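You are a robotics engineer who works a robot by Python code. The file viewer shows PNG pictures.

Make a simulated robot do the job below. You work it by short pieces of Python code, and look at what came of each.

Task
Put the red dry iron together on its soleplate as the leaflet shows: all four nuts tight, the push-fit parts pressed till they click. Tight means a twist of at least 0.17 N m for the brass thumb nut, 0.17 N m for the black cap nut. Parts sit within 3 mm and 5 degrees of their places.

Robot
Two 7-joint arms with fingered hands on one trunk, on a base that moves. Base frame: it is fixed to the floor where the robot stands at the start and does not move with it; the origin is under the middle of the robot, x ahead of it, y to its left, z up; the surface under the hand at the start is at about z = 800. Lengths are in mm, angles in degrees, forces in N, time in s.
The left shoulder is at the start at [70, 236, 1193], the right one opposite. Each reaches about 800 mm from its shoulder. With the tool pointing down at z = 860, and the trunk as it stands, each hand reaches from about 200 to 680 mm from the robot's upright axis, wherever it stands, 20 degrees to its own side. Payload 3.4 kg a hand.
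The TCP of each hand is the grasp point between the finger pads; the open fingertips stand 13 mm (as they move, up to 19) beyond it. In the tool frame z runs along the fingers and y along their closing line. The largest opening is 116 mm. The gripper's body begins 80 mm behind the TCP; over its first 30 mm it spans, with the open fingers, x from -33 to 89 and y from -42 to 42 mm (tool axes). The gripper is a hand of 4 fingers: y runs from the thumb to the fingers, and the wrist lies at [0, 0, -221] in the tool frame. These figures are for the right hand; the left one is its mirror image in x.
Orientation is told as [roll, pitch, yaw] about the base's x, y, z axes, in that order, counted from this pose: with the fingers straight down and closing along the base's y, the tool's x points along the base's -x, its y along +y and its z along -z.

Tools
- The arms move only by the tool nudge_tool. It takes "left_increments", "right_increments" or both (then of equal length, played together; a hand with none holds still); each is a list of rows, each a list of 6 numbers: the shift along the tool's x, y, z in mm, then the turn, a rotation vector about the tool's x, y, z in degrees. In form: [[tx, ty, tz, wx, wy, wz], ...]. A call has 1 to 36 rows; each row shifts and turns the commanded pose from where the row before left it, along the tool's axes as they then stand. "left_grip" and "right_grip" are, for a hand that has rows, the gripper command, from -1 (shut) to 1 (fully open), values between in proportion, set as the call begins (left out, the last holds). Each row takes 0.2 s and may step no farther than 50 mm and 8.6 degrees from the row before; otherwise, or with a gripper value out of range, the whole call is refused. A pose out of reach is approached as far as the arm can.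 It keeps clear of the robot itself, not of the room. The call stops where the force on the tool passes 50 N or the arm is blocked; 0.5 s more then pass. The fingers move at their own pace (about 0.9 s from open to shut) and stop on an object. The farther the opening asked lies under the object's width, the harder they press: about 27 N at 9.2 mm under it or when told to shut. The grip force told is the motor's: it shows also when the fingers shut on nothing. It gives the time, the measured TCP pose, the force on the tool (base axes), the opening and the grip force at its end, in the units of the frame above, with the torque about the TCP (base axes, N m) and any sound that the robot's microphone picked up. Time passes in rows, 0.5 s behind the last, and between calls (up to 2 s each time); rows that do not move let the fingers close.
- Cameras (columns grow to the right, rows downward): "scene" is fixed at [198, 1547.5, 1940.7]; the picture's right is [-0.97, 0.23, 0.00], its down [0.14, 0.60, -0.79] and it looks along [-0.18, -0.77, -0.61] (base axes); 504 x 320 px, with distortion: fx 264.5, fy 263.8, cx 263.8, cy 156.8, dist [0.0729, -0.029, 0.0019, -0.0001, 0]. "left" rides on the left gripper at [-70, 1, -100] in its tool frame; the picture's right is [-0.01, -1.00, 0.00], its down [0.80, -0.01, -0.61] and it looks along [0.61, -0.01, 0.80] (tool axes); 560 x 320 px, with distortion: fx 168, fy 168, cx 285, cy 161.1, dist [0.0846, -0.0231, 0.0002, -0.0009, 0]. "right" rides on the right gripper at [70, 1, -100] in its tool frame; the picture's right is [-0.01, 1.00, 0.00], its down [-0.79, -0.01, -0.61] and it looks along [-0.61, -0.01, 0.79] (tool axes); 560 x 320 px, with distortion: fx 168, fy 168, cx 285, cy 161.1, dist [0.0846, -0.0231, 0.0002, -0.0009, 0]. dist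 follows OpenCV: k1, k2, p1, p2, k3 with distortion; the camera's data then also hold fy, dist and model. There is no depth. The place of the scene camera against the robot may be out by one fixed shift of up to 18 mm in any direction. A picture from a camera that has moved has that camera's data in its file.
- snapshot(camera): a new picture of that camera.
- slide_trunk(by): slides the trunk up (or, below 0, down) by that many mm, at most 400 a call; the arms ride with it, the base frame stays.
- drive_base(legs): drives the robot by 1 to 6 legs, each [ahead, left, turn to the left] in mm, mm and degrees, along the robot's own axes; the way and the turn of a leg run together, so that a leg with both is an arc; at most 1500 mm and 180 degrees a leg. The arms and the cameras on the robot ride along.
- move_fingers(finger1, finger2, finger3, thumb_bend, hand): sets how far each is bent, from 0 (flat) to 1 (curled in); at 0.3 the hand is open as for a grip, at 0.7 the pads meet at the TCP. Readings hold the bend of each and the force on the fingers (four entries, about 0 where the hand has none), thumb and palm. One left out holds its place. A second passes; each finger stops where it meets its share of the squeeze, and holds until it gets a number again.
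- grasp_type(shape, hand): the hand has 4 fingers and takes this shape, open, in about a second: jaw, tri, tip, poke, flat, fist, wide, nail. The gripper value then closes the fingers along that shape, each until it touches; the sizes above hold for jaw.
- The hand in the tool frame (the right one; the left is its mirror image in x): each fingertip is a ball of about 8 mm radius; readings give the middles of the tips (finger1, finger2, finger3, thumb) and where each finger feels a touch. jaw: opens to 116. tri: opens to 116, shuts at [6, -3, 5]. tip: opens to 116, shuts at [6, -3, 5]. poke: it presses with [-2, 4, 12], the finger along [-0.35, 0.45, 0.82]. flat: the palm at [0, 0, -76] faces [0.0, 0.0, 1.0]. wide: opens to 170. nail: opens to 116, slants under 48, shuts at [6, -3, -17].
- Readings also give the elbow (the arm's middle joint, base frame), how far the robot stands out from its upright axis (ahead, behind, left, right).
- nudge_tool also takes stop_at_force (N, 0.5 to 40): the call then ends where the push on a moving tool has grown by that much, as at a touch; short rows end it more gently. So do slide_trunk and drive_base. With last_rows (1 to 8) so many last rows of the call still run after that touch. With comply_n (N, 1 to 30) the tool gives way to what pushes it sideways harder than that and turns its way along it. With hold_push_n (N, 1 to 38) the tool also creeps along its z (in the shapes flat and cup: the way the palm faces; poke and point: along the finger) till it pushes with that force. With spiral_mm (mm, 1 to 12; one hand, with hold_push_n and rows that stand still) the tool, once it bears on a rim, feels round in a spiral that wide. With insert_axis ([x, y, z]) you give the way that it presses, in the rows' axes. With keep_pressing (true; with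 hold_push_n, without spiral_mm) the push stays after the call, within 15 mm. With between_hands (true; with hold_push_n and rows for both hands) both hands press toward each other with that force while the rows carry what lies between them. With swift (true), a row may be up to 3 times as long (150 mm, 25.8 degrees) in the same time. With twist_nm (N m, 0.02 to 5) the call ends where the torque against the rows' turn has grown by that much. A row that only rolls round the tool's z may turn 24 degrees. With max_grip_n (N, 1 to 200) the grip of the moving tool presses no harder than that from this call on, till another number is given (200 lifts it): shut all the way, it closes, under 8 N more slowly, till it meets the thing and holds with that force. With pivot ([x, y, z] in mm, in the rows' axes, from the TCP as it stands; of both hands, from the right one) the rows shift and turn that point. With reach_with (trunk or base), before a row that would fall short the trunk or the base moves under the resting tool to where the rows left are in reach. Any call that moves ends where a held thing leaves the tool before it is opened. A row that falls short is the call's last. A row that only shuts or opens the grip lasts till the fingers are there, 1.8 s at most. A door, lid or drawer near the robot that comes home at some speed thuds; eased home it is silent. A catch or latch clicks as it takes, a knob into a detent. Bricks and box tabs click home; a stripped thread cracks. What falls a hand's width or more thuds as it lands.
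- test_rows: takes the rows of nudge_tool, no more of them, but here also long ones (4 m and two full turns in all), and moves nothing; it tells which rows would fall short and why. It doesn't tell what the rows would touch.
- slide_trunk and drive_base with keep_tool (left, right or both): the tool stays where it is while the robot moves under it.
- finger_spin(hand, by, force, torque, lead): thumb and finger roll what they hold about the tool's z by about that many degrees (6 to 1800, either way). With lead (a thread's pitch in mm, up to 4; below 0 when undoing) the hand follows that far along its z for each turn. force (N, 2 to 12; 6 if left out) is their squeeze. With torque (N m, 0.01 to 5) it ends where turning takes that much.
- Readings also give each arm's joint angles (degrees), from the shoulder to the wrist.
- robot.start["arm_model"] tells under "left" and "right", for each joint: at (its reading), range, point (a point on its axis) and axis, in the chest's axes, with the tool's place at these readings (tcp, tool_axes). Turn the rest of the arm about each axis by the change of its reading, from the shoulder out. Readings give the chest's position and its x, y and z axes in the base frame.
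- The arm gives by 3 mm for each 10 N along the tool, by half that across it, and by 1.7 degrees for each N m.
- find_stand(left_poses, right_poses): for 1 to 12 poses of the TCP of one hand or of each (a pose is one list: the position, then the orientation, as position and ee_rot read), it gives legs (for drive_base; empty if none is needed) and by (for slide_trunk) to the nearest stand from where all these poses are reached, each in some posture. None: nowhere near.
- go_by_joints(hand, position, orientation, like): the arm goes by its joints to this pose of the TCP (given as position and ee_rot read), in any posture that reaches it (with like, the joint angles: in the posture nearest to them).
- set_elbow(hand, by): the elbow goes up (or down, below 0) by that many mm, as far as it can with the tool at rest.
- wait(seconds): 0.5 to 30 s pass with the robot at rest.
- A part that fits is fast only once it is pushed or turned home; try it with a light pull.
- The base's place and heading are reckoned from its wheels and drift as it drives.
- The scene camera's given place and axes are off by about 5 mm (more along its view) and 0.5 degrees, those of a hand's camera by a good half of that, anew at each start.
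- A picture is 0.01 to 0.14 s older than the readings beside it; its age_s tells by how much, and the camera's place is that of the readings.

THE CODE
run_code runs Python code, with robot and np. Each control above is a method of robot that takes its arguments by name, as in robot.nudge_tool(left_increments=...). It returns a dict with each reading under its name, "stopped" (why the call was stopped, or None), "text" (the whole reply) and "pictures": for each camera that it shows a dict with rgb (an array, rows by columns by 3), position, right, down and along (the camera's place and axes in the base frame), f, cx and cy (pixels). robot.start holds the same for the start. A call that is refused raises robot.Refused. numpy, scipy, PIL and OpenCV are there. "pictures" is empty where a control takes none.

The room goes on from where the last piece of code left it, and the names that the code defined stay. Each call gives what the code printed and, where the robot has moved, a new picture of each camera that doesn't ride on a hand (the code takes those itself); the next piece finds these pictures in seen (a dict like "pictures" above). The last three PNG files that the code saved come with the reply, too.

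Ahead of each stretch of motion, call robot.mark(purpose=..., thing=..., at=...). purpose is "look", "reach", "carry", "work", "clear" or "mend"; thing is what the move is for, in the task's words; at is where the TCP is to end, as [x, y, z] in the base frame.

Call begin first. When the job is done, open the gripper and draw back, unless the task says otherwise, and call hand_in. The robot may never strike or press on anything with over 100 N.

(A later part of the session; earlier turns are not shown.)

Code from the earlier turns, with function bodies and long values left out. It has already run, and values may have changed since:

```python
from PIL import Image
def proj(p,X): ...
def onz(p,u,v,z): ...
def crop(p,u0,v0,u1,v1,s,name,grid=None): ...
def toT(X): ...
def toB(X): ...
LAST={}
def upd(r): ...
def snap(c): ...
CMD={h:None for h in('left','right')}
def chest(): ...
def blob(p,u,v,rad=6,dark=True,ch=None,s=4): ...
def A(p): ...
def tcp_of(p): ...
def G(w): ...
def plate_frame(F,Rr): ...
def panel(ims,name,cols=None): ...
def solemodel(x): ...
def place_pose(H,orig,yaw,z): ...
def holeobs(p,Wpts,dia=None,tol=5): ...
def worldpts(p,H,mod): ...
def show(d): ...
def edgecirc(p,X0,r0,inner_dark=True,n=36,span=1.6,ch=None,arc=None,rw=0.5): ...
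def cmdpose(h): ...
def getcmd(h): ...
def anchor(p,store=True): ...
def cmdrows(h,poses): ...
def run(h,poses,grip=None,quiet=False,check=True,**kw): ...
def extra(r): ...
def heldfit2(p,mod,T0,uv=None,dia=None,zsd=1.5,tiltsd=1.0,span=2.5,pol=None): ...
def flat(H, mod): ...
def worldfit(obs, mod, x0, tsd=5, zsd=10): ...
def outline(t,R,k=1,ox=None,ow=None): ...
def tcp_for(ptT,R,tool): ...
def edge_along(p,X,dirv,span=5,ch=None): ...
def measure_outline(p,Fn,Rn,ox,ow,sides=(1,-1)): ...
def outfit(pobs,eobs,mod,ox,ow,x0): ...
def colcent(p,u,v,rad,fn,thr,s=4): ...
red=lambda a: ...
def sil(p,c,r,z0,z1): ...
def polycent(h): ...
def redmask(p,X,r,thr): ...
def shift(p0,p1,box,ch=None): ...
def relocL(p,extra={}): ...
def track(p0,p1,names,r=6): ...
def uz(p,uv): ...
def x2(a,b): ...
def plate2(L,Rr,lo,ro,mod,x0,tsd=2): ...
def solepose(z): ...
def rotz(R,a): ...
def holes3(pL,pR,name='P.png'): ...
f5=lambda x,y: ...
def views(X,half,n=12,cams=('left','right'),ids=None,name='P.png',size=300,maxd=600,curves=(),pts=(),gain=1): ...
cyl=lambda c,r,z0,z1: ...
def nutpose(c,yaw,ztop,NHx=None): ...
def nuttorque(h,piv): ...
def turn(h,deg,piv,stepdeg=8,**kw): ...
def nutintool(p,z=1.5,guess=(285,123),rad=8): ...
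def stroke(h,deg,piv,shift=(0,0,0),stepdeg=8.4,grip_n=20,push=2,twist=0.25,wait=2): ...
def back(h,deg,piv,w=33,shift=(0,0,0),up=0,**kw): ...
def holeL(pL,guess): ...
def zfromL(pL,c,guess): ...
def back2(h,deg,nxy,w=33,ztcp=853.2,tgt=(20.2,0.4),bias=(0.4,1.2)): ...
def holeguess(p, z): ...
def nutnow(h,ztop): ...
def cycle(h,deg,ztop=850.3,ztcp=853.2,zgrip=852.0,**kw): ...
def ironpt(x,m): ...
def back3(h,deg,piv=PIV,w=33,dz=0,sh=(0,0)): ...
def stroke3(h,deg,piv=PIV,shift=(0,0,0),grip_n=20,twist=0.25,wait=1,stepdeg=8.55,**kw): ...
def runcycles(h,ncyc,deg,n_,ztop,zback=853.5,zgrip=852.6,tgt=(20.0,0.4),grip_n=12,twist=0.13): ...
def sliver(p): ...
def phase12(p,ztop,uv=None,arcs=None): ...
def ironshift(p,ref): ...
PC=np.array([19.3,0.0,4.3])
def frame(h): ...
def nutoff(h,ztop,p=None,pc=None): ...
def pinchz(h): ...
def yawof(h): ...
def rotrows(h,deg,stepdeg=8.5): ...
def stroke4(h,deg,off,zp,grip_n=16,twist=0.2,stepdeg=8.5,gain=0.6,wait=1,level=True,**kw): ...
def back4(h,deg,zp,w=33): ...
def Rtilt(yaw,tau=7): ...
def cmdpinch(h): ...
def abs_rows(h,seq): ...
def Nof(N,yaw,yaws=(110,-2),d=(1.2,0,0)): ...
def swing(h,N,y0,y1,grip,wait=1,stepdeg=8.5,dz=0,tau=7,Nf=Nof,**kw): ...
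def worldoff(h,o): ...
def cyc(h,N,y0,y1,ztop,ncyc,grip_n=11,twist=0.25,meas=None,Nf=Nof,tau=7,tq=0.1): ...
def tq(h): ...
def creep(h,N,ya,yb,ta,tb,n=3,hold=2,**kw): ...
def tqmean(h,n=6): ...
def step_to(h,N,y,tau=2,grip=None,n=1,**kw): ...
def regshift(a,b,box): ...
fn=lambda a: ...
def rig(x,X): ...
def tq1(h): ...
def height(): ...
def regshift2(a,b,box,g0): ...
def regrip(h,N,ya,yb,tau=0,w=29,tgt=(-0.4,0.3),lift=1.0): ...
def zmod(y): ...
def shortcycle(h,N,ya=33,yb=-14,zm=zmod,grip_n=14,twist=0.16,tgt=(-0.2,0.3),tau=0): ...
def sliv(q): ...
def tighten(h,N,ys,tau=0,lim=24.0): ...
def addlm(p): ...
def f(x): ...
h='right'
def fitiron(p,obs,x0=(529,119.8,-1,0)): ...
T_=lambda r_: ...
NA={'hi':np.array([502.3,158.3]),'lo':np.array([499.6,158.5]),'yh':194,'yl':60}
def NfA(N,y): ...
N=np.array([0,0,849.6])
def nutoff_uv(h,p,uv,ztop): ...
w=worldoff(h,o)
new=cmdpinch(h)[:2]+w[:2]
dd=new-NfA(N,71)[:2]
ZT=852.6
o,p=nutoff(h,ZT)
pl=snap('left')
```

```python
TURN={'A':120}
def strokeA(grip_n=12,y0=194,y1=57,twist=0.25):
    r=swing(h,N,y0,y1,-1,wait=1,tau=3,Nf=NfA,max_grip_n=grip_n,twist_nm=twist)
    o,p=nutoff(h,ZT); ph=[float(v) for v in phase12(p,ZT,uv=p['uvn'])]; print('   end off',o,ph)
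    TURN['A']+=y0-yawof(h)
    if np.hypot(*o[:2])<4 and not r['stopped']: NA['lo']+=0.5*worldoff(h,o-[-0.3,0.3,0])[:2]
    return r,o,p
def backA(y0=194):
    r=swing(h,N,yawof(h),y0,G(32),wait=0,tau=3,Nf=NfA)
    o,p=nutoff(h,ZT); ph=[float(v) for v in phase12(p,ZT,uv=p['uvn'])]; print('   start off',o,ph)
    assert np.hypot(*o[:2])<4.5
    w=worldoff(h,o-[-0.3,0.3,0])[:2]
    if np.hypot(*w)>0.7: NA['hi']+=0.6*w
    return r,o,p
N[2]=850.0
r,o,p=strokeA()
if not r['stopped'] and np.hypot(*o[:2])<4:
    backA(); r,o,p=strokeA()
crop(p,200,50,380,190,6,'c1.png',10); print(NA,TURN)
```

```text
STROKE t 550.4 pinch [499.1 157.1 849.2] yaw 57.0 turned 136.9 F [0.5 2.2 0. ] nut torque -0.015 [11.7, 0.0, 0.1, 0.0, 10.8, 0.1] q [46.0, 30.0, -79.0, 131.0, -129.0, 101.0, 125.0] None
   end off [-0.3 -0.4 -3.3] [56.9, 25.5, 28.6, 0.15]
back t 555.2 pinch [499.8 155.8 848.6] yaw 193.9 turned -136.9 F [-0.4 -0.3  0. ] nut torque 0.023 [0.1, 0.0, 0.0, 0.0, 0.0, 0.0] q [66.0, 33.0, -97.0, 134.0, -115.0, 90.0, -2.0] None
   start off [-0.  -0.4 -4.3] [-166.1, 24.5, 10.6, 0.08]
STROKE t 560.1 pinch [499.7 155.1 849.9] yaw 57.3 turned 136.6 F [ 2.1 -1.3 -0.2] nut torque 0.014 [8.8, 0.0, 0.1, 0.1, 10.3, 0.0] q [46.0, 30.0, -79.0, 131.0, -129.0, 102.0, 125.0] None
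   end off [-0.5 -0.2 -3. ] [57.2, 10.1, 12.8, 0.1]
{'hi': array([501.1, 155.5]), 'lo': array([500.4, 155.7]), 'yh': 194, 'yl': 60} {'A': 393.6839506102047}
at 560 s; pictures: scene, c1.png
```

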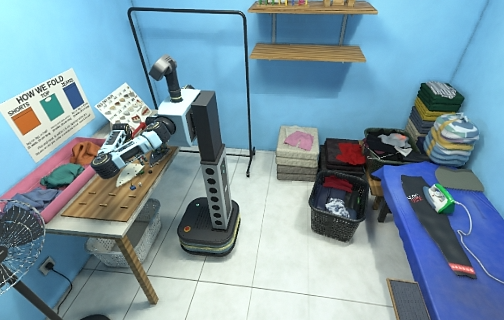

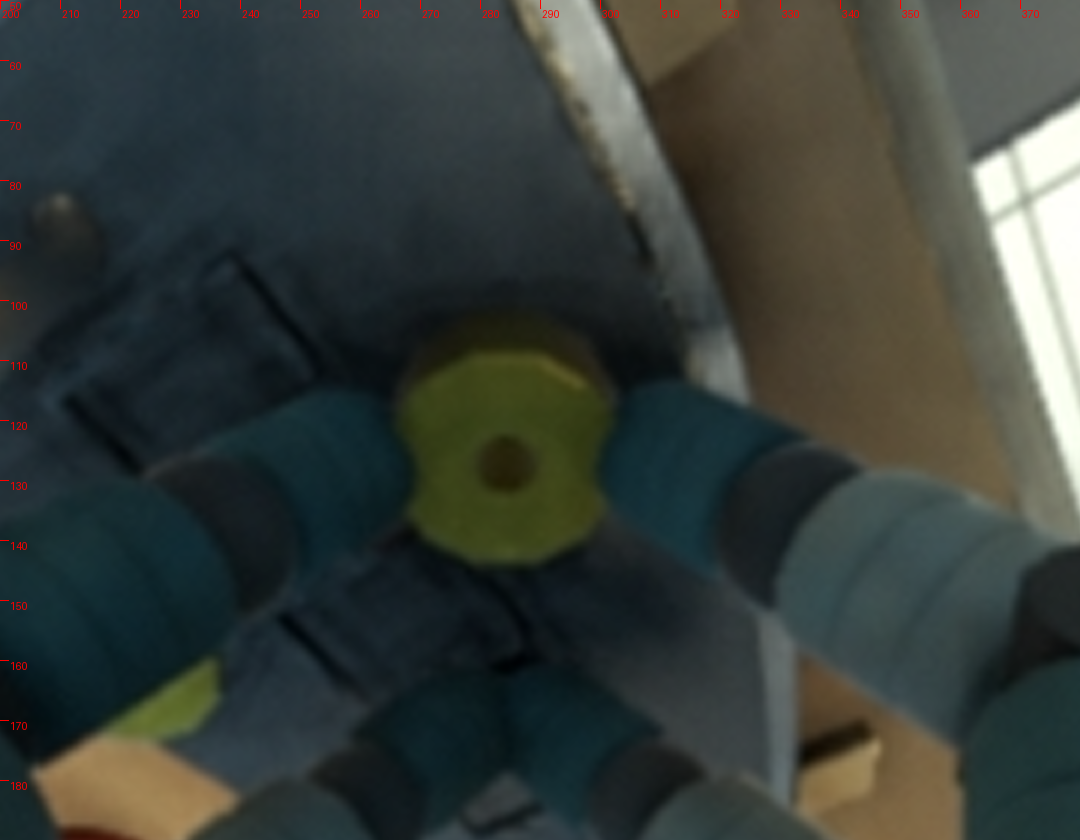

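```python
def hgtA():
    ds=[]
    for k in range(3):
        pl=snap('left'); a=blob(pl,250.4,224.3,4); b=blob(pl,281.5,223.3,4); ds.append(a[1]-b[1])
    print('   rows A-B',np.round(np.mean(ds),2),np.round(a,1),np.round(b,1))
for k in range(4):
    backA(); hgtA()
    r,o,p=strokeA(); ZT-=0.27; N[2]=max(849.3,N[2]-0.15)
    if r['stopped'] or np.hypot(*o[:2])>3.5 or nuttorque(h,PC)>0.1: break
crop(p,200,50,380,190,6,'c1.png',10); print(NA,TURN,ZT)
```

```text
back t 564.9 pinch [501.2 153.6 849.6] yaw 193.9 turned -136.6 F [ 0.3 -0.2  0. ] nut torque -0.025 [0.0, 0.1, 0.0, 0.0, 0.1, 0.0] q [67.0, 33.0, -97.0, 134.0, -115.0, 90.0, -2.0] None
   start off [-0.6 -1.2 -1.7] [-166.0, 11.5, 27.5, 0.1]
   rows A-B 1.6 [249.9 224.9] [281.4 223.3]
STROKE t 569.3 pinch [498.4 156.6 851. ] yaw 57.1 turned 136.8 F [-0.8  2.6 -0.4] nut torque 0.049 [10.9, 0.1, 0.0, 0.0, 8.6, 0.1] q [46.0, 30.0, -79.0, 132.0, -129.0, 101.0, 125.0] None
   end off [-1.2 -0.3 -2.5] [57.1, 14.7, 17.6, 0.14]
back t 574.2 pinch [502.1 155.5 850.3] yaw 193.7 turned -136.6 F [ 0.  -0.1  0.1] nut torque 0.022 [0.0, 0.0, 0.0, 0.0, 0.0, 0.1] q [67.0, 33.0, -97.0, 134.0, -115.0, 90.0, -2.0] None
   start off [-0.2  0.1 -2.6] [-166.2, 16.9, 3.1, 0.15]
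   rows A-B -3.14 [250.4 220.1] [281.4 223.2]
STROKE t 579.1 pinch [501.8 156.2 850.4] yaw 56.9 turned 136.8 F [-0.7 -0.6 -0.3] nut torque 0.026 [11.7, 0.0, 0.0, 0.0, 10.7, 0.0] q [46.0, 30.0, -79.0, 131.0, -129.0, 102.0, 125.0] None
   end off [-0.1  1.  -1.9] [57.0, 11.7, 14.7, 0.09]
back t 583.9 pinch [500.3 155.9 849.9] yaw 194.0 turned -137.1 F [ 0.9 -0.1 -0.2] nut torque -0.034 [0.1, 0.0, 0.0, 0.0, 0.0, 0.0] q [66.0, 33.0, -97.0, 134.0, -115.0, 90.0, -1.0] None
   start off [ 1.2  0.9 -4. ] [-166.1, 13.6, 29.8, 0.07]
   rows A-B 1.38 [250.4 224.7] [281.6 223.3]
STROKE t 588.3 pinch [501.  156.8 849.9] yaw 56.9 turned 137.1 F [ 1.3 -2.3  1. ] nut torque 0.036 [10.8, 0.0, 0.0, 0.0, 13.4, 0.1] q [46.0, 30.0, -79.0, 131.0, -129.0, 102.0, 125.0] None
   end off [ 0.2  1.  -3.4] [57.0, 5.4, 8.4, 0.11]
back t 593.2 pinch [501.  156.9 849.1] yaw 194.0 turned -137.1 F [-0.2 -0.6 -0.2] nut torque 0.06 [0.0, 0.0, 0.0, 0.1, 0.0, 0.0] q [68.0, 32.0, -98.0, 134.0, -114.0, 89.0, -1.0] None
   start off [-0.6  0.9 -2.5] [-166.1, 10.1, 26.2, 0.11]
   rows A-B 1.32 [250.3 224.6] [281.6 223.3]
STROKE t 597.6 pinch [500.4 155.  849.2] yaw 56.9 turned 137.1 F [ 0.4  0.8 -2.6] nut torque -0.019 [10.2, 0.0, 0.0, 0.0, 10.6, 0.0] q [46.0, 30.0, -79.0, 131.0, -129.0, 101.0, 125.0] None
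   end off [-1.1  0.4 -2.2] [57.1, 3.6, 6.5, 0.14]
{'hi': array([501.7, 156.2]), 'lo': array([500.2, 156.4]), 'yh': 194, 'yl': 60} {'A': 941.8586538160181} 851.5200000000001
at 598 s; pictures: scene, c1.png
```

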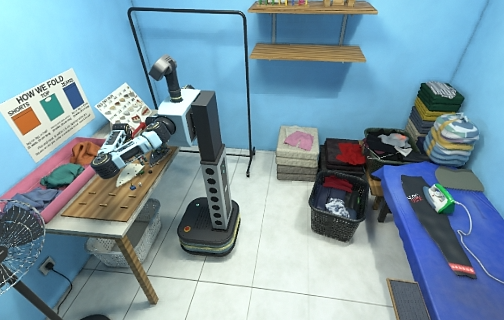

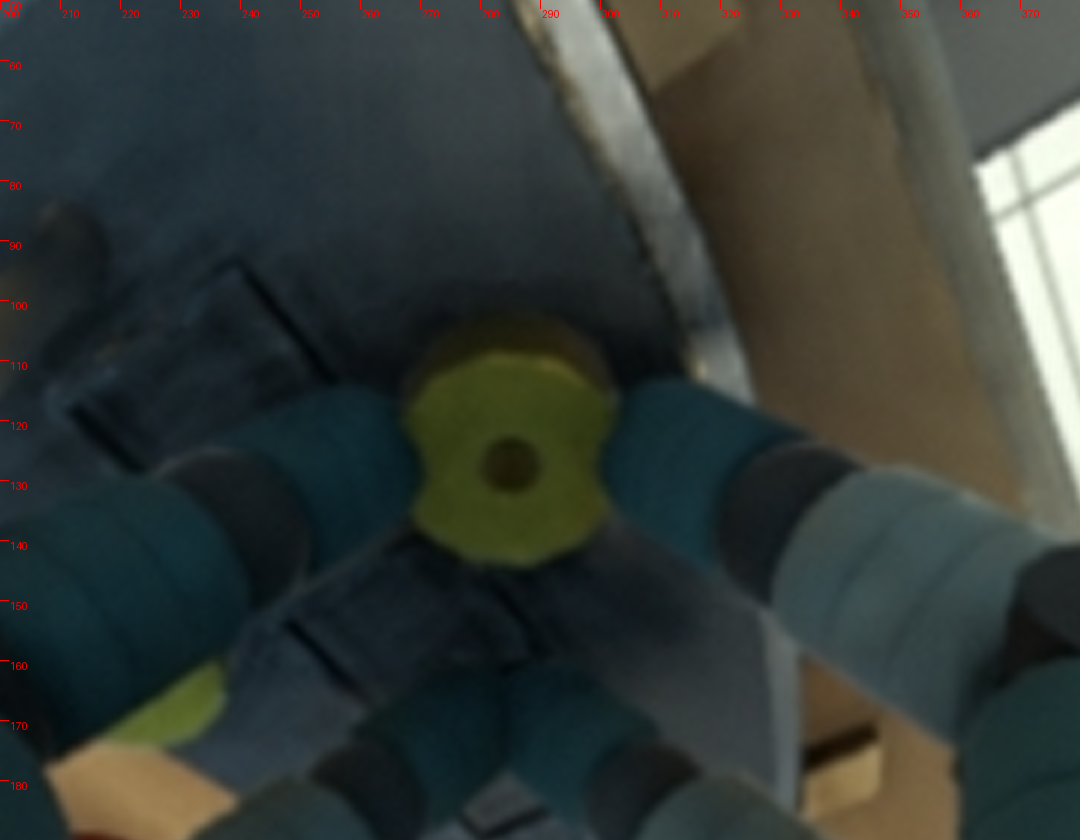

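```python
print(LAST['clock'],yawof(h),TURN,ZT,N)
for k in range(4):
    backA(); hgtA()
    r,o,p=strokeA(); ZT-=0.27; N[2]=max(849.0,N[2]-0.15)
    if r['stopped'] or np.hypot(*o[:2])>3.5 or nuttorque(h,PC)>0.1: break
crop(p,200,50,380,190,6,'c1.png',10); print(NA,TURN,ZT)
```

```text
597.6 56.915178020372906 {'A': 941.8586538160181} 851.5200000000001 [  0.    0.  849.4]
back t 602.5 pinch [501.9 156.5 850.6] yaw 193.9 turned -137.0 F [ 0.3 -0.2  0.3] nut torque -0.005 [0.0, 0.0, 0.1, 0.0, 0.0, 0.1] q [67.0, 33.0, -98.0, 134.0, -115.0, 89.0, -1.0] None
   start off [ 0.3  0.2 -2.2] [-165.9, 5.5, 21.4, 0.17]
   rows A-B 1.27 [250.8 224.6] [281.5 223.3]
STROKE t 607.1 pinch [500.5 156.4 848.7] yaw 57.0 turned 136.9 F [ 1.  -0.8 -0.1] nut torque 0.035 [9.5, 0.1, 0.0, 0.1, 11.0, 0.0] q [47.0, 30.0, -80.0, 131.0, -129.0, 101.0, 125.0] None
   end off [-0.7  0.3 -2.7] [57.0, 28.9, 1.9, 0.14]
back t 612.1 pinch [500.5 156.4 849.5] yaw 194.1 turned -137.1 F [0.3 0.  0.6] nut torque -0.019 [0.1, 0.0, 0.0, 0.1, 0.0, 0.0] q [67.0, 32.0, -98.0, 134.0, -115.0, 89.0, -2.0] None
   start off [-0.8  0.7 -2.6] [-165.9, 28.9, 14.8, 0.16]
   rows A-B 0.84 [250.5 224.1] [281.6 223.3]
STROKE t 616.4 pinch [500.7 156.2 849.2] yaw 56.7 turned 137.4 F [-2.4 -0.7 -0.5] nut torque 0.051 [11.1, 0.0, 0.0, 0.1, 9.6, 0.1] q [47.0, 30.0, -80.0, 131.0, -129.0, 101.0, 125.0] None
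   end off [-1.6  0.6 -1.9] [56.9, 26.4, 29.6, 0.17]
back t 621.3 pinch [502.4 156.1 848.9] yaw 194.3 turned -137.6 F [-0.1 -0.   0.3] nut torque 0.02 [0.0, 0.0, 0.1, 0.0, 0.1, 0.1] q [68.0, 32.0, -98.0, 134.0, -114.0, 89.0, -2.0] None
   start off [-2.2  0.5 -0.8] [-165.7, 23.9, 9.6, 0.12]
   rows A-B 0.48 [250.4 223.8] [281.7 223.4]
STROKE t 625.8 pinch [500.8 157.4 848.1] yaw 57.0 turned 137.3 F [-2.  -0.9  1.5] nut torque 0.043 [4.2, 0.0, 0.1, 0.1, 3.6, 0.1] q [47.0, 30.0, -80.0, 131.0, -129.0, 100.0, 126.0] None
   end off [ 0.2  0.1 -2.4] [56.7, 2.4, 5.7, 0.1]
back t 630.6 pinch [500.5 155.3 849. ] yaw 194.1 turned -137.1 F [ 0.6  0.5 -0.3] nut torque 0.013 [0.0, 0.0, 0.1, 0.1, 0.1, 0.1] q [68.0, 32.0, -98.0, 134.0, -114.0, 89.0, -1.0] None
   start off [ 1.7 -0.3 -2.9] [-165.9, 4.7, 20.6, 0.06]
   rows A-B 0.4 [250.4 223.8] [281.7 223.4]
STROKE t 635.6 pinch [500.9 155.6 849.3] yaw 57.0 turned 137.1 F [ 1.4  1.1 -1.3] nut torque -0.002 [9.0, 0.0, 0.1, 0.1, 9.3, 0.0] q [47.0, 31.0, -80.0, 131.0, -129.0, 100.0, 125.0] None
   end off [-0.8  0.5 -2.3] [57.1, 0.3, 3.2, 0.12]
{'hi': array([501.7, 156.4]), 'lo': array([500.6, 157.2]), 'yh': 194, 'yl': 60} {'A': 1490.1593509254078} 850.4400000000002
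at 636 s; pictures: scene, c1.png
```

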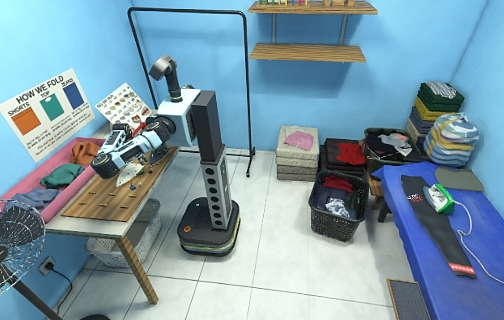

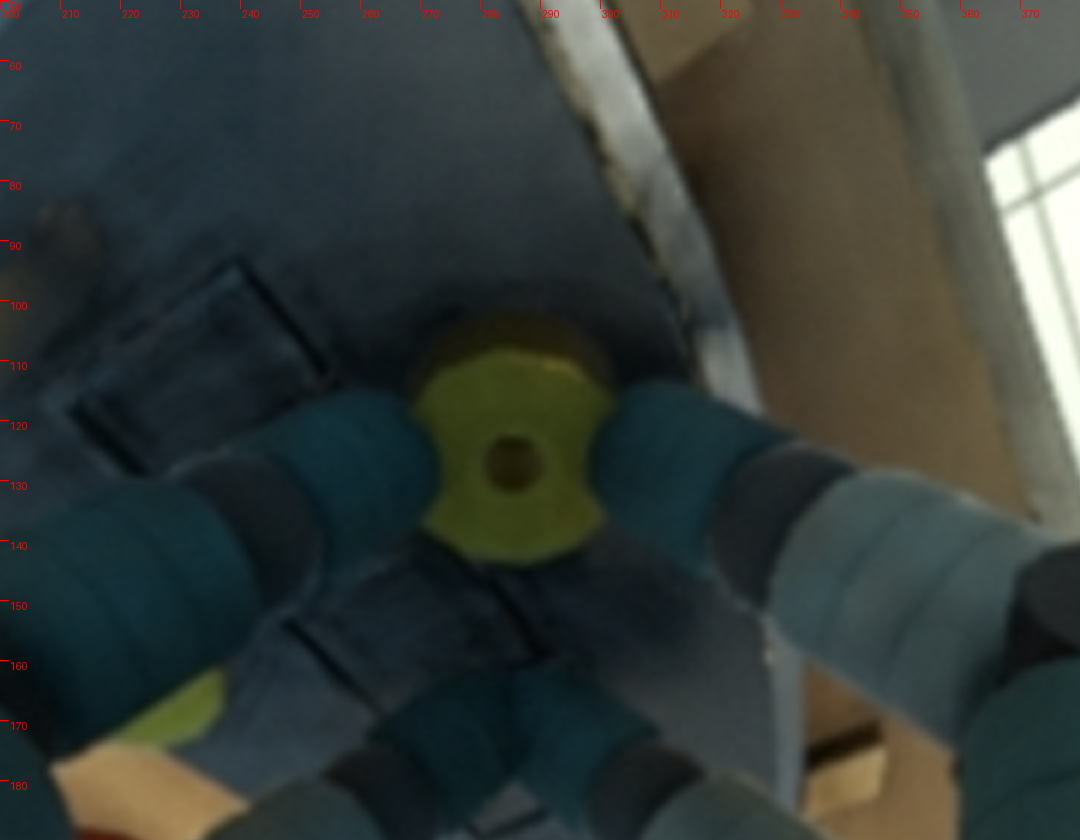

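```python
N[2]=848.4; ZT=850.1
for k in range(2):
    backA(); hgtA()
    r,o,p=strokeA(grip_n=11,twist=0.2); ZT-=0.27; print(LAST[h+'_fingertips'])
    if r['stopped'] or np.hypot(*o[:2])>3.5 or nuttorque(h,PC)>0.1: break
crop(p,200,50,380,190,6,'c1.png',10); print(NA,TURN,ZT)
```

```text
back t 641.3 pinch [500.7 156.5 847.7] yaw 193.8 turned -136.8 F [-0.5  0.4 -0.2] nut torque -0.019 [0.1, 0.0, 0.0, 0.0, 0.1, 0.0] q [69.0, 33.0, -99.0, 134.0, -114.0, 88.0, -1.0] None
   start off [-0.5 -0.2 -1.6] [-166.2, 1.5, 17.7, 0.08]
   rows A-B 0.31 [250.6 223.6] [281.5 223.3]
STROKE t 646.1 pinch [501.7 156.9 847.1] yaw 57.1 turned 136.7 F [ 0.3 -0.3  1.3] nut torque -0.018 [4.0, 0.0, 0.1, 0.1, 4.4, 0.0] q [47.0, 30.0, -80.0, 131.0, -128.0, 101.0, 125.0] None
   end off [ 0.6  0.3 -2.4] [57.1, 2.5, 5.4, 0.09]
[[18.2, 14.9, 3.4], [-19.4, 5.7, 5.3], [-18.8, -2.0, 5.3], [19.7, -15.0, 3.5]]
back t 651.0 pinch [501.2 155.5 848.8] yaw 194.1 turned -137.0 F [-0.3 -0.2 -0.1] nut torque 0.003 [0.1, 0.1, 0.0, 0.0, 0.1, 0.0] q [68.0, 32.0, -98.0, 134.0, -114.0, 89.0, -1.0] None
   start off [ 0.  -0.8 -1.3] [-165.8, 5.0, 20.8, 0.1]
   rows A-B 0.4 [250.7 223.7] [281.7 223.3]
STROKE t 655.4 pinch [500.5 157.8 847.6] yaw 57.0 turned 137.1 F [1.7 0.6 1.2] nut torque 0.06 [7.8, 0.0, 0.0, 0.0, 9.2, 0.1] q [47.0, 30.0, -80.0, 131.0, -129.0, 100.0, 125.0] None
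   end off [-0.5  0.  -1.5] [57.2, 27.2, 0.1, 0.17]
[[18.7, 12.9, 3.8], [-18.4, 3.2, 2.8], [-19.0, -3.9, 3.0], [18.3, -15.1, 4.1]]
{'hi': array([501.8, 157.1]), 'lo': array([500.5, 156.8]), 'yh': 194, 'yl': 60} {'A': 1764.033705805362} 849.5600000000001
at 655 s; pictures: scene, c1.png
```

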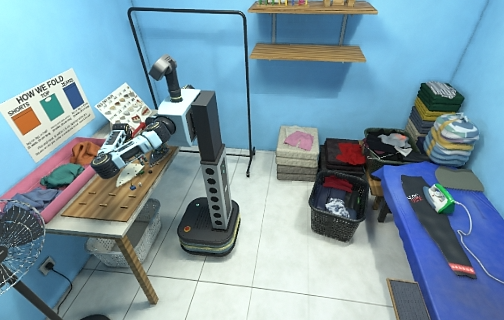

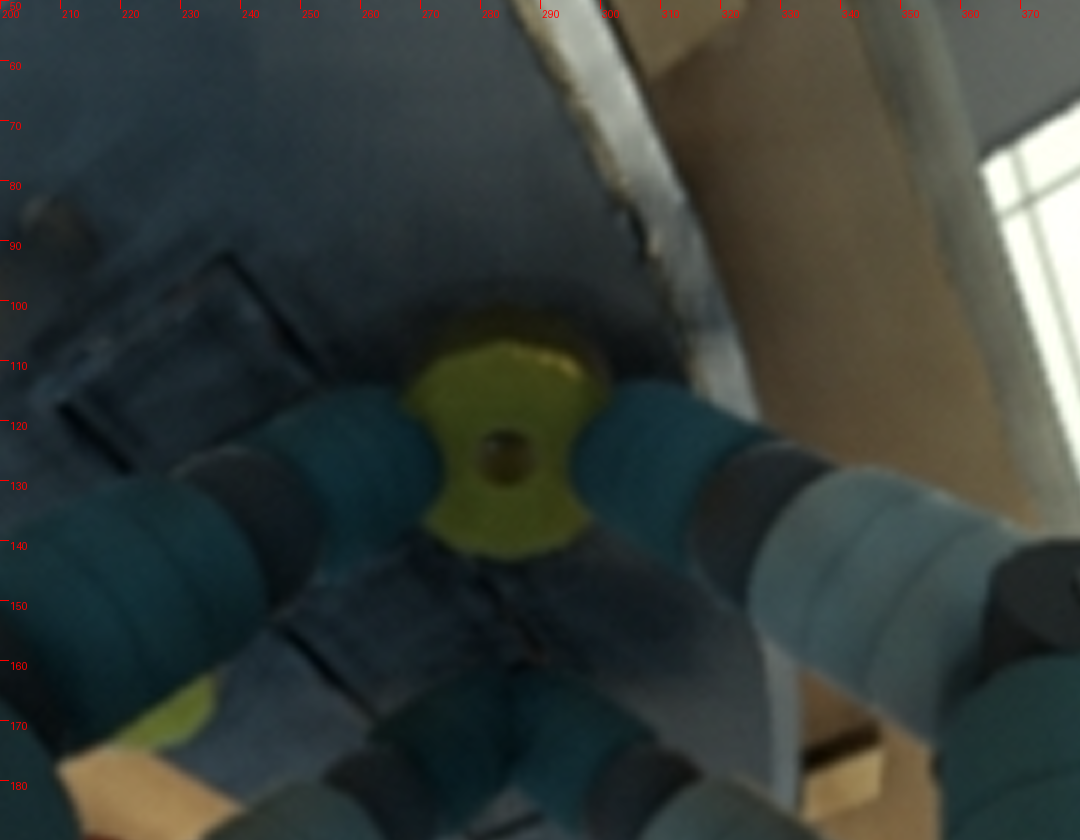

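```python
pl=snap('left'); q=A(pl)
for yaw in (-1.5,-1,0):
    x=[528.5,117.5,yaw]; a=proj(q,toB(ironpt(x,[-28.9,37.9,849]))); b=proj(q,toB(ironpt(x,[28.9,37.9,849]))); a2=proj(q,toB(ironpt(x,[-28.9,37.9,850])))
    print(yaw,a,b,round(a[1]-b[1],2),round(a2[1]-a[1],2))
```

```text
-1.5 [249.9 223. ] [280.9 223.3] -0.32 0.49
-1 [249.7 223.1] [280.7 223.2] -0.16 0.49
0 [249.4 223.2] [280.4 223.1] 0.16 0.49
at 655 s; pictures: none, as the robot has not moved
```

```python
def zmA(y): return float(np.interp(y,[146,160],[2.6,0]))
def lowcycle(ya=194,yb=147,grip_n=14,twist=0.16,tgt=(-0.2,0.3),w=29):
    y0=yawof(h); n=int(np.ceil(abs(ya-y0)/8.4)); ys=np.linspace(y0,ya,n+1)
    def zz(y): return 845.6+float(np.interp(y,[150,172],[3.2,0]))
    def tt(y): return float(np.interp(y,[110,150],[3,0]))
    seq=[(cmdpinch(h),getcmd(h)[1])]+[(np.r_[NfA(N,y)[:2],zz(y)],Rtilt(y,tt(y))) for y in ys[1:]]
    r=upd(robot.nudge_tool(**{h+'_increments':abs_rows(h,seq),h+'_grip':G(w)})); CMD[h]=None; extra(r)
    o,p=nutoff(h,ZT); ph0=[float(v) for v in phase12(p,ZT,uv=p['uvn'])]; print('open: off',np.round(o,1),'phase',ph0[1],ph0[2],'z',round(pinchz(h),1),LAST[h+'_finger forces']); hgtA()
    assert np.hypot(*o[:2])<4.5
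    d=0.5*worldoff(h,o-[*tgt,0])[:2]; NA['hi']+=d; NA['lo']+=d
    n=int(np.ceil(abs(ya-yb)/8.4)); ys=np.linspace(ya,yb,n+1)
    seq=[(np.r_[NfA(N,y)[:2],845.6+zmA(y)],Rtilt(y,0)) for y in [ya]+list(ys)]
    r=upd(robot.nudge_tool(**{h+'_increments':abs_rows(h,seq),h+'_grip':-1},max_grip_n=grip_n,twist_nm=twist)); CMD[h]=None; extra(r)
    o,p=nutoff(h,ZT); ph=[float(v) for v in phase12(p,ZT,uv=p['uvn'])]
    print('  end t',LAST['clock'],'yaw',round(yawof(h),1),'off',np.round(o,1),'phase',ph[1],ph[2],'tq',nuttorque(h,PC),'F',toT(LAST[h+'_force']),LAST[h+'_finger forces'],'z',round(pinchz(h),1),'tips',LAST[h+'_fingertips'][0],LAST[h+'_fingertips'][3],r['stopped'])
    return r,p,ph0,ph
ZT=849.8
r,p,ph0,ph=lowcycle(w=31)
crop(p,200,50,380,190,6,'c1.png',10)
```

```text
open: off [ 0.2  0.6 -5. ] phase 2.0 17.8 z 844.1 [0.0, 0.0, 0.1, 0.0, 0.1, 0.0]
   rows A-B 0.53 [250.8 223.4] [281.6 222.8]
  end t 663.2 yaw 147.1 off [-0.5  0.7 -3.5] phase 25.4 28.2 tq 0.021 F [ 1.9  0.5 -7.6] [10.4, 0.1, 0.0, 0.1, 11.6, 0.0] z 846.4 tips [19.5, 17.4, 4.1] [18.3, -17.2, 2.3] None
at 663 s; pictures: scene, c1.png
```

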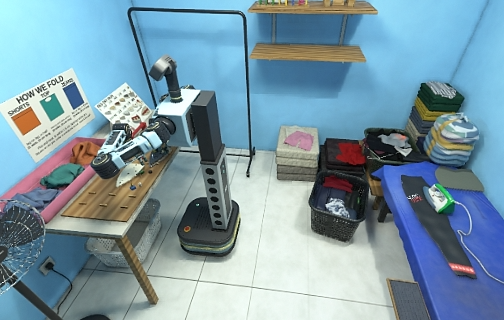

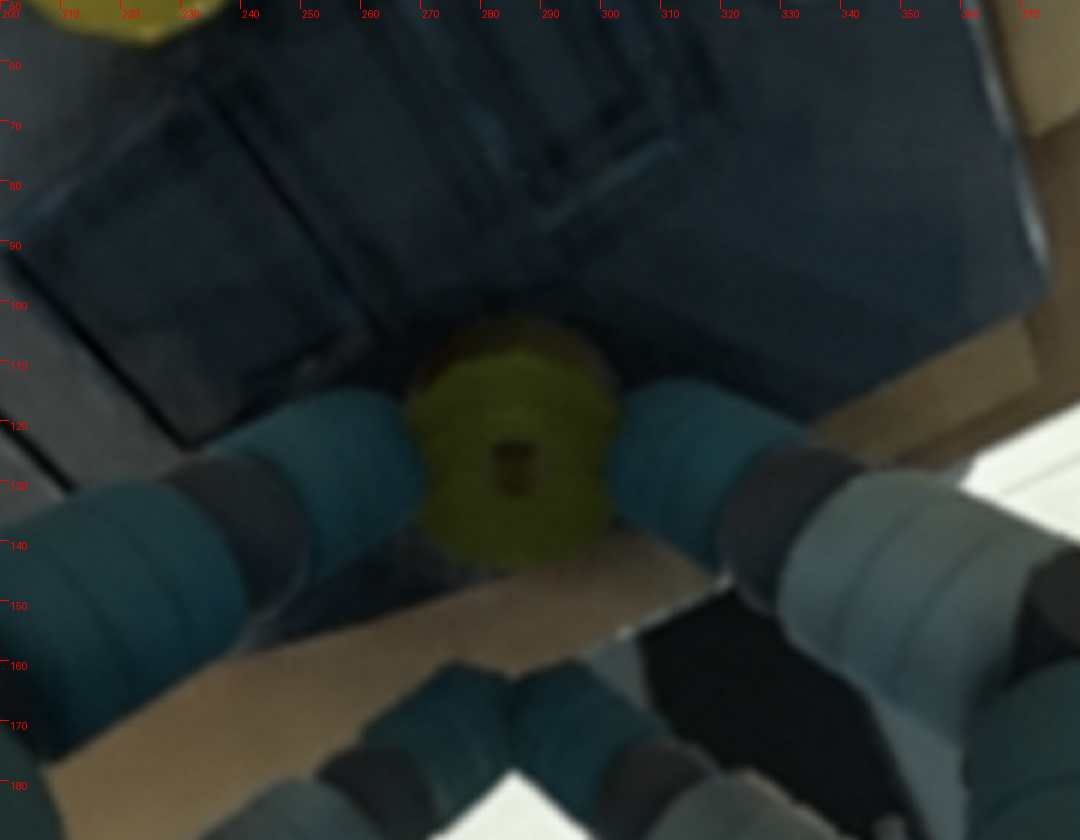

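```python
def zmA(y): return float(np.interp(y,[146,158],[1.6,0]))
_lc=lowcycle
for k in range(3):
    r,p,ph0,ph=lowcycle(ya=195,yb=148)
    if r['stopped'] or nuttorque(h,PC)>0.09: break
crop(p,200,50,380,190,6,'c1.png',10)
```

```text
open: off [ 0.7  0.6 -2.8] phase 17.9 2.9 z 847.1 [0.0, 0.0, 0.0, 0.0, 0.0, 0.0]
   rows A-B 0.43 [250.7 223.4] [281.7 223. ]
  end t 668.5 yaw 147.9 off [ 1.3  1.1 -4.9] phase 28.9 1.0 tq 0.035 F [-1.5  1.2 -0.5] [6.8, 0.0, 0.0, 0.1, 6.9, 0.1] z 845.0 tips [18.9, 17.8, 5.2] [18.3, -18.2, 5.1] None
open: off [-1.1  1.6 -2.5] phase 6.3 21.4 z 846.4 [0.0, 0.0, 0.1, 0.0, 0.1, 0.0]
   rows A-B 0.59 [251.  223.6] [281.8 223. ]
  end t 673.5 yaw 148.0 off [ 1.1  0.6 -2.8] phase 3.5 5.5 tq 0.028 F [ 0.1  2.5 -1. ] [9.7, 0.0, 0.1, 0.0, 12.9, 0.0] z 846.6 tips [19.5, 16.7, 4.0] [18.2, -18.3, 3.7] None
open: off [ 0.4 -0.2 -4.5] phase 4.4 19.6 z 846.5 [0.1, 0.0, 0.0, 0.1, 0.1, 0.1]
   rows A-B 0.6 [250.9 223.5] [281.8 223. ]
  end t 678.6 yaw 148.1 off [ 1.4  0.7 -4.2] phase 4.1 5.9 tq -0.023 F [ 2.2 -0.   0.7] [12.2, 0.0, 0.0, 0.0, 12.3, 0.0] z 845.0 tips [18.9, 17.7, 4.7] [18.2, -17.1, 4.0] None
at 679 s; pictures: scene, c1.png
```

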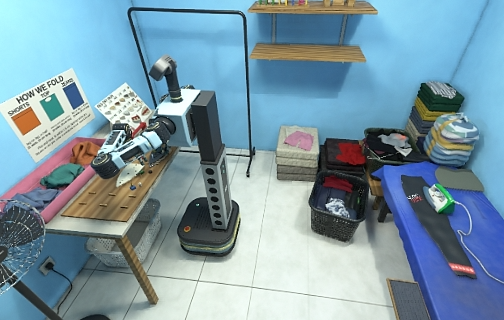

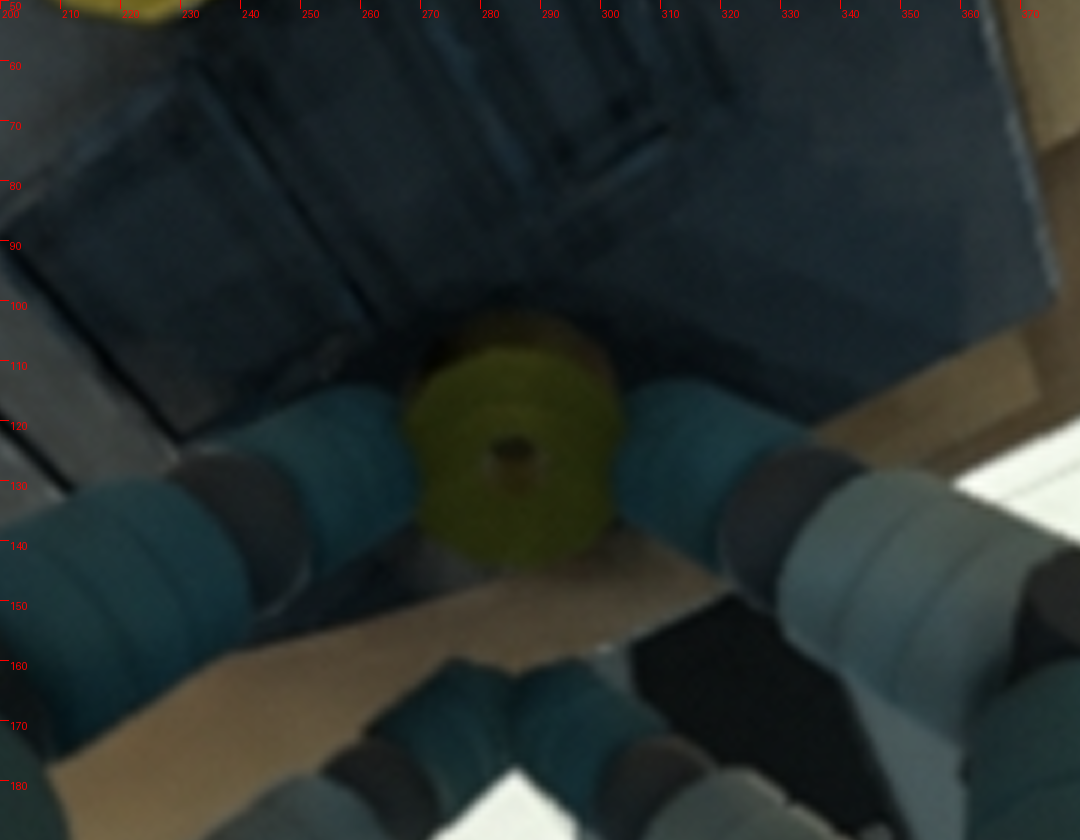

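```python
def NAt(y,z=845.6): return np.r_[NfA(N,y)[:2],z]
Np=NAt(190)
regrip(h,Np,148,194,tau=0,w=29,lift=1.0)
o,p=nutoff(h,ZT)
def enh(p,name,u0=255,v0=98,u1=315,v1=152,s=16):
    im=np.array(crop(p,u0,v0,u1,v1,s,None)).astype(float); lo,hi=np.percentile(im,[1,99.5]); Image.fromarray(np.clip((im-lo)/(hi-lo)*255,0,255).astype(np.uint8)).save(name)
enh(p,'c1.png'); print([phase12(snap(h),ZT,uv=p['uvn']) for k in range(3)])
```

```text
open at yaw 194.1 off [-0.5  0.4 -3.7] [-165.9, 8.8, 24.7, 0.2] pinch z 846.0 [0.0, 0.0, 0.1, 0.1, 0.1, 0.1]
[(np.float64(-165.9), np.float64(8.6), np.float64(24.6), np.float64(0.16)), (np.float64(-165.9), np.float64(8.3), np.float64(24.2), np.float64(0.2)), (np.float64(-165.9), np.float64(9.4), np.float64(25.3), np.float64(0.22))]
at 681 s; pictures: scene, c1.png
```

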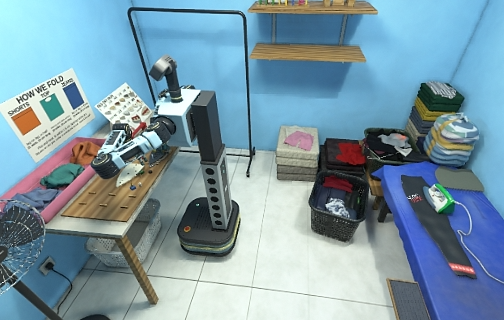

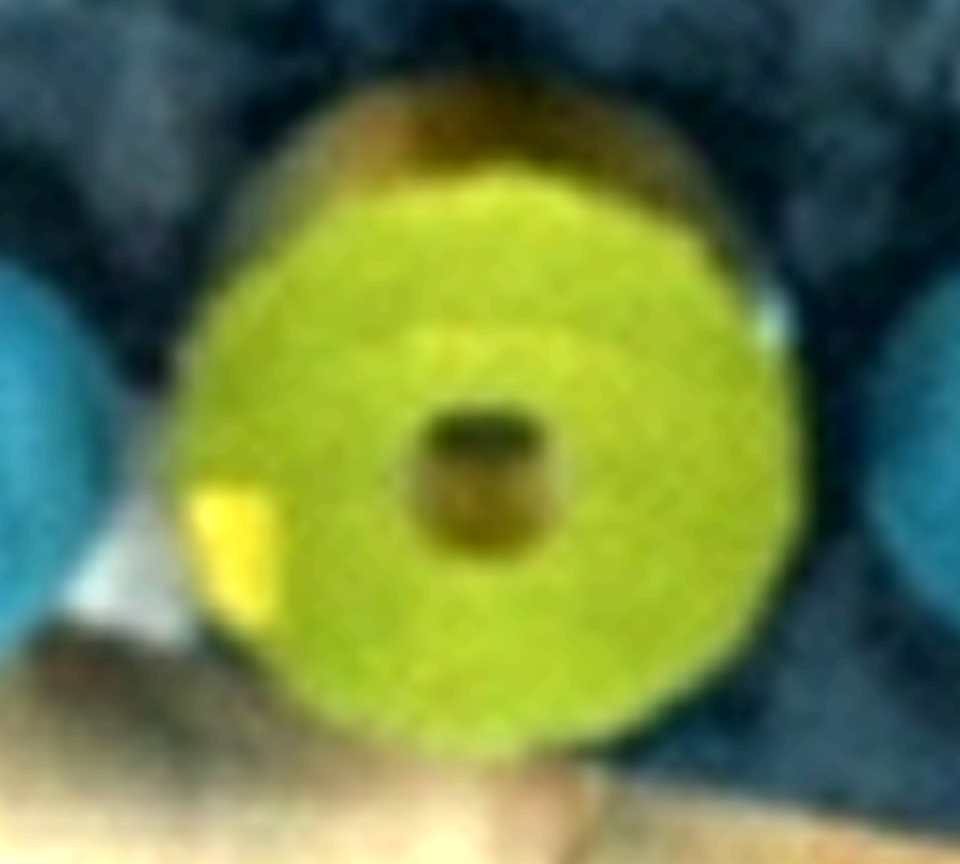

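```python
n=3; seq=[(Np,Rtilt(y,0)) for y in (188,181,175)]
r=upd(robot.nudge_tool(right_increments=abs_rows(h,seq))); CMD[h]=None
T,p=step_to(h,Np,175,tau=0,grip=-1,n=2,max_grip_n=20)
for y in (168,161,154):
    T,p=step_to(h,Np+[0,0,zmA(y)],y,tau=0)
    if T>0.12: break
enh(p,'c1.png')
```

```text
yaw 175.2 tq 0.041 F [ 0.1 -0.6 -0.2] ff 16.5 16.0 off [ 1.1  0.2 -5.7] phase w/tool 9.5 14.3 tips [19.5, 15.2, 4.4] [18.4, -15.0, 2.6] None
yaw 168.1 tq 0.017 F [ 0.4 -0.4  0.3] ff 16.6 16.1 off [-0.5  0.3 -4.4] phase w/tool 22.5 4.4 tips [19.5, 15.2, 4.4] [18.4, -15.0, 2.6] None
yaw 161.1 tq 0.016 F [ 1.2 -0.2  0.1] ff 17.0 16.8 off [ 1.   0.  -6.4] phase w/tool 14.7 3.5 tips [18.9, 13.8, 4.4] [18.4, -15.0, 2.6] None
yaw 154.1 tq 0.011 F [-0.2  1.8 -0.1] ff 15.8 17.9 off [-0.4 -0.2 -5.3] phase w/tool 8.7 4.6 tips [18.9, 13.8, 4.4] [18.4, -15.0, 2.6] None
at 689 s; pictures: scene, c1.png
```

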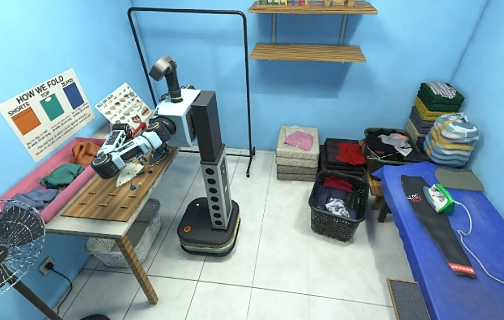

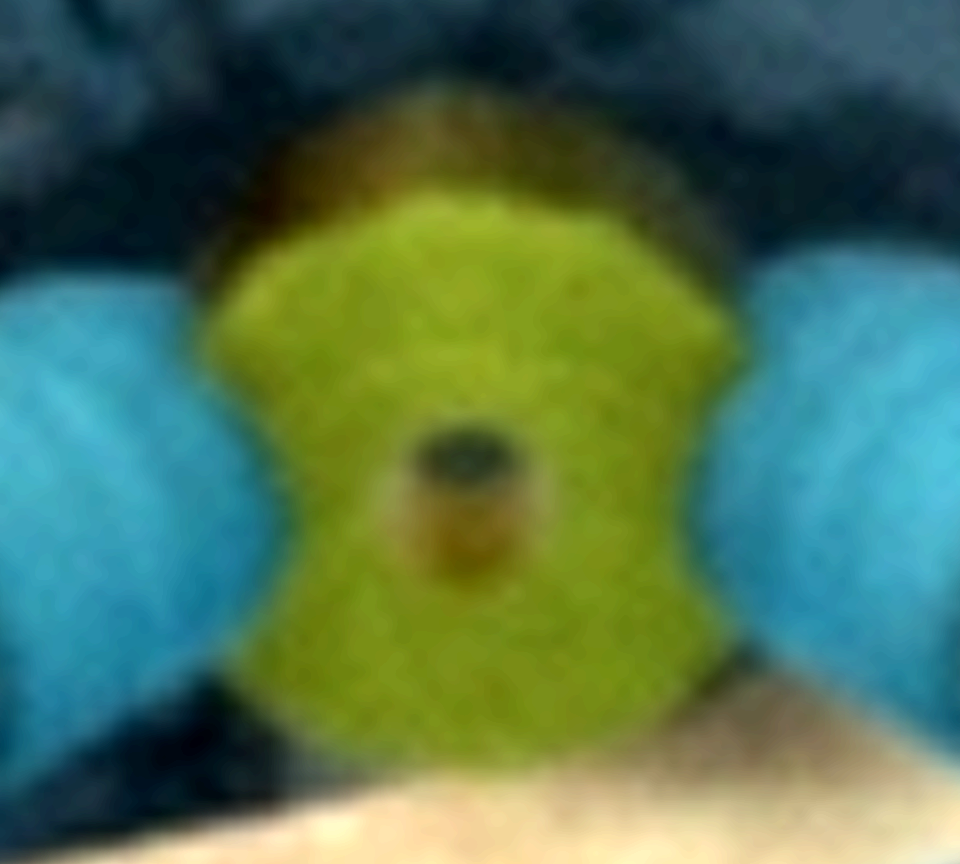

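```python
N[2]=848.2; ZT=849.6
def hole(p):
    u,v=p['uvn']; return crop(p,u-8,v-9,u+8,v+7,20,None)
hs=[]
for k in range(2):
    r,o,p=backA(); hgtA(); hs.append(hole(p))
    r,o,p=strokeA(grip_n=12,twist=0.15); ZT-=0.2; print(LAST[h+'_fingertips']); hs.append(hole(p))
    if r['stopped'] or np.hypot(*o[:2])>3.5 or nuttorque(h,PC)>0.1: break
panel(hs,'c2.png',4); enh(p,'c1.png')
```

```text
back t 691.4 pinch [503.2 156.3 847.4] yaw 193.8 turned -39.7 F [-0.6 -0.2  0.3] nut torque 0.011 [0.0, 0.1, 0.0, 0.0, 0.0, 0.1] q [69.0, 32.0, -99.0, 134.0, -113.0, 88.0, -1.0] None
   start off [ 0.1 -0.2 -0.7] [-166.1, 10.8, 26.9, 0.16]
   rows A-B 0.29 [250.8 223.4] [281.7 223.2]
STROKE t 696.3 pinch [501.3 156.9 846.6] yaw 56.7 turned 137.1 F [-2.5  1.2 -0.4] nut torque 0.042 [10.7, 0.0, 0.0, 0.0, 7.3, 0.1] q [48.0, 31.0, -81.0, 131.0, -128.0, 100.0, 126.0] None
   end off [-0.2  0.3 -2.8] [56.8, 19.5, 22.7, 0.14]
[[18.8, 14.5, 4.2], [-19.1, 3.7, 3.4], [-18.2, -3.0, 3.0], [17.9, -14.6, 3.1]]
back t 701.4 pinch [503.3 156.8 848.6] yaw 193.9 turned -137.2 F [-0.1  0.9  0.8] nut torque -0.017 [0.0, 0.0, 0.1, 0.0, 0.0, 0.0] q [69.0, 32.0, -99.0, 133.0, -114.0, 88.0, -1.0] None
   start off [-0.9 -0.1 -2.2] [-166.0, 16.7, 2.8, 0.11]
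   rows A-B 0.15 [250.6 223.2] [281.8 223.1]
STROKE t 705.7 pinch [501.3 155.9 853.3] yaw 57.2 turned 136.7 F [-1.4 -0.1 14.5] nut torque 0.271 [17.0, 0.0, 0.1, 0.0, 25.0, 0.0] q [49.0, 30.0, -81.0, 131.0, -127.0, 100.0, 126.0] None
   end off [ 3.5 -5.6  3. ] [57.2, nan, nan, nan]
[[18.9, 12.5, 2.6], [-18.5, 3.7, 3.0], [-19.1, -4.6, 3.4], [18.2, -12.4, 2.6]]
at 706 s; pictures: scene, c2.png, c1.png
```

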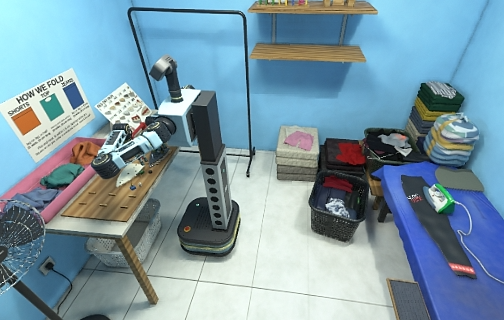

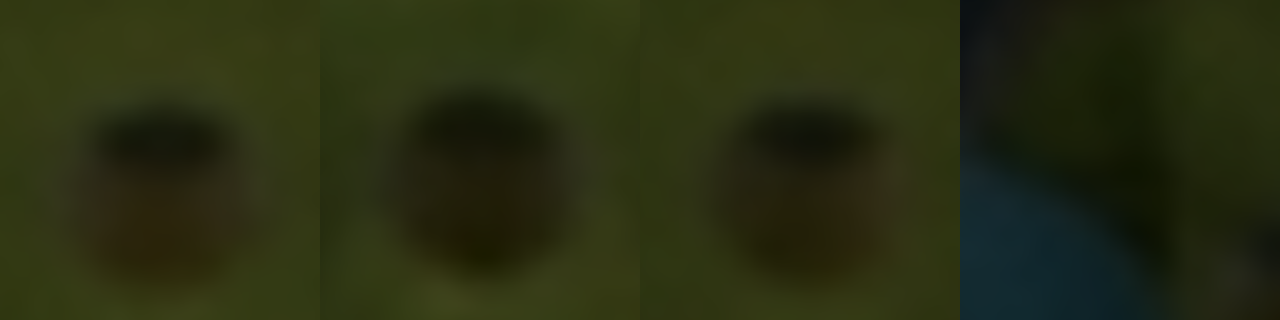

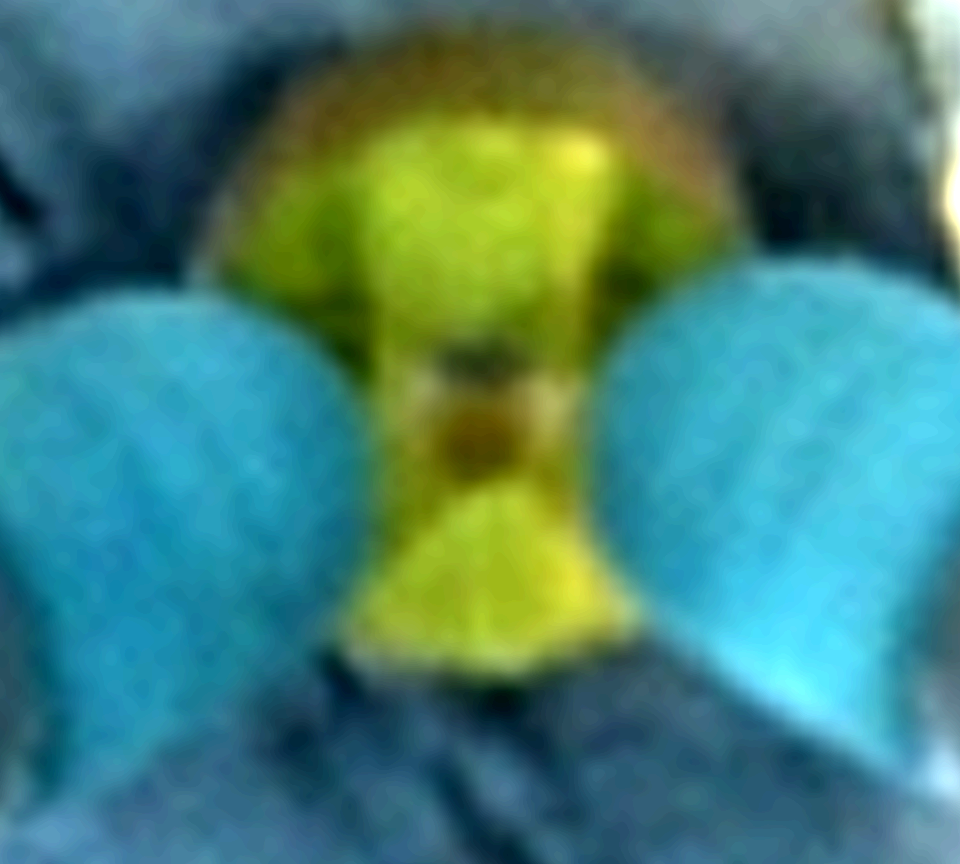

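```python
print(tq1(h), LAST[h+'_finger forces'], LAST[h+'_touch'], pinchz(h), LAST[h+'_torque'], LAST[h+'_force'])
print(LAST['text'][:1500] if 'text' in LAST else '')
```

```text
(0.208, array([-0.5, -1. , 15.8])) [16.7, 0.0, 0.0, 0.0, 23.7, 0.1] [[17.2, 12.4, 10.6], None, None, [18.5, -13.4, 9.5]] 853.2956452069569 [-0.23, 0.18, 0.21] [-2.0, 0.6, 15.8]
at 706 s; pictures: scene
```

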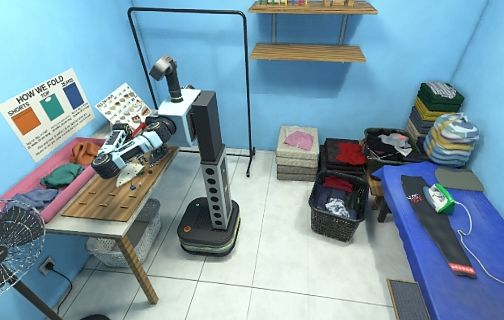

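```python
ZT=849.0
y0=yawof(h); ya=194; n=int(np.ceil(abs(ya-y0)/8.4)); ys=np.linspace(y0,ya,n+1)
zz=lambda y:845.8+float(np.interp(y,[150,172],[3.4,0])); tt=lambda y: float(np.interp(y,[110,150],[3,0]))
c0=cmdpinch(h); print(c0)
seq=[(np.r_[c0[:2],851.5],getcmd(h)[1])]*2+[(np.r_[NfA(N,y)[:2],zz(y)],Rtilt(y,tt(y))) for y in ys[1:]]
r=upd(robot.nudge_tool(right_increments=abs_rows(h,seq),right_grip=G(31))); CMD[h]=None; extra(r)
o,p=nutoff(h,ZT); print(o,[[float(v) for v in phase12(snap(h),ZT,uv=p['uvn'])] for k in range(3)],pinchz(h),LAST[h+'_finger forces']); hgtA(); enh(p,'c1.png')
```

```text
[500.8 155.9 848.3]
[-0.6 -0.1 -1.9] [[-166.1, 6.0, 22.1, 0.17], [-166.1, 6.8, 22.9, 0.17], [-166.1, 8.0, 24.1, 0.18]] 847.0990310381021 [0.0, 0.1, 0.1, 0.1, 0.1, 0.0]
   rows A-B 0.03 [250.6 223. ] [281.5 223. ]
at 711 s; pictures: scene, c1.png
```

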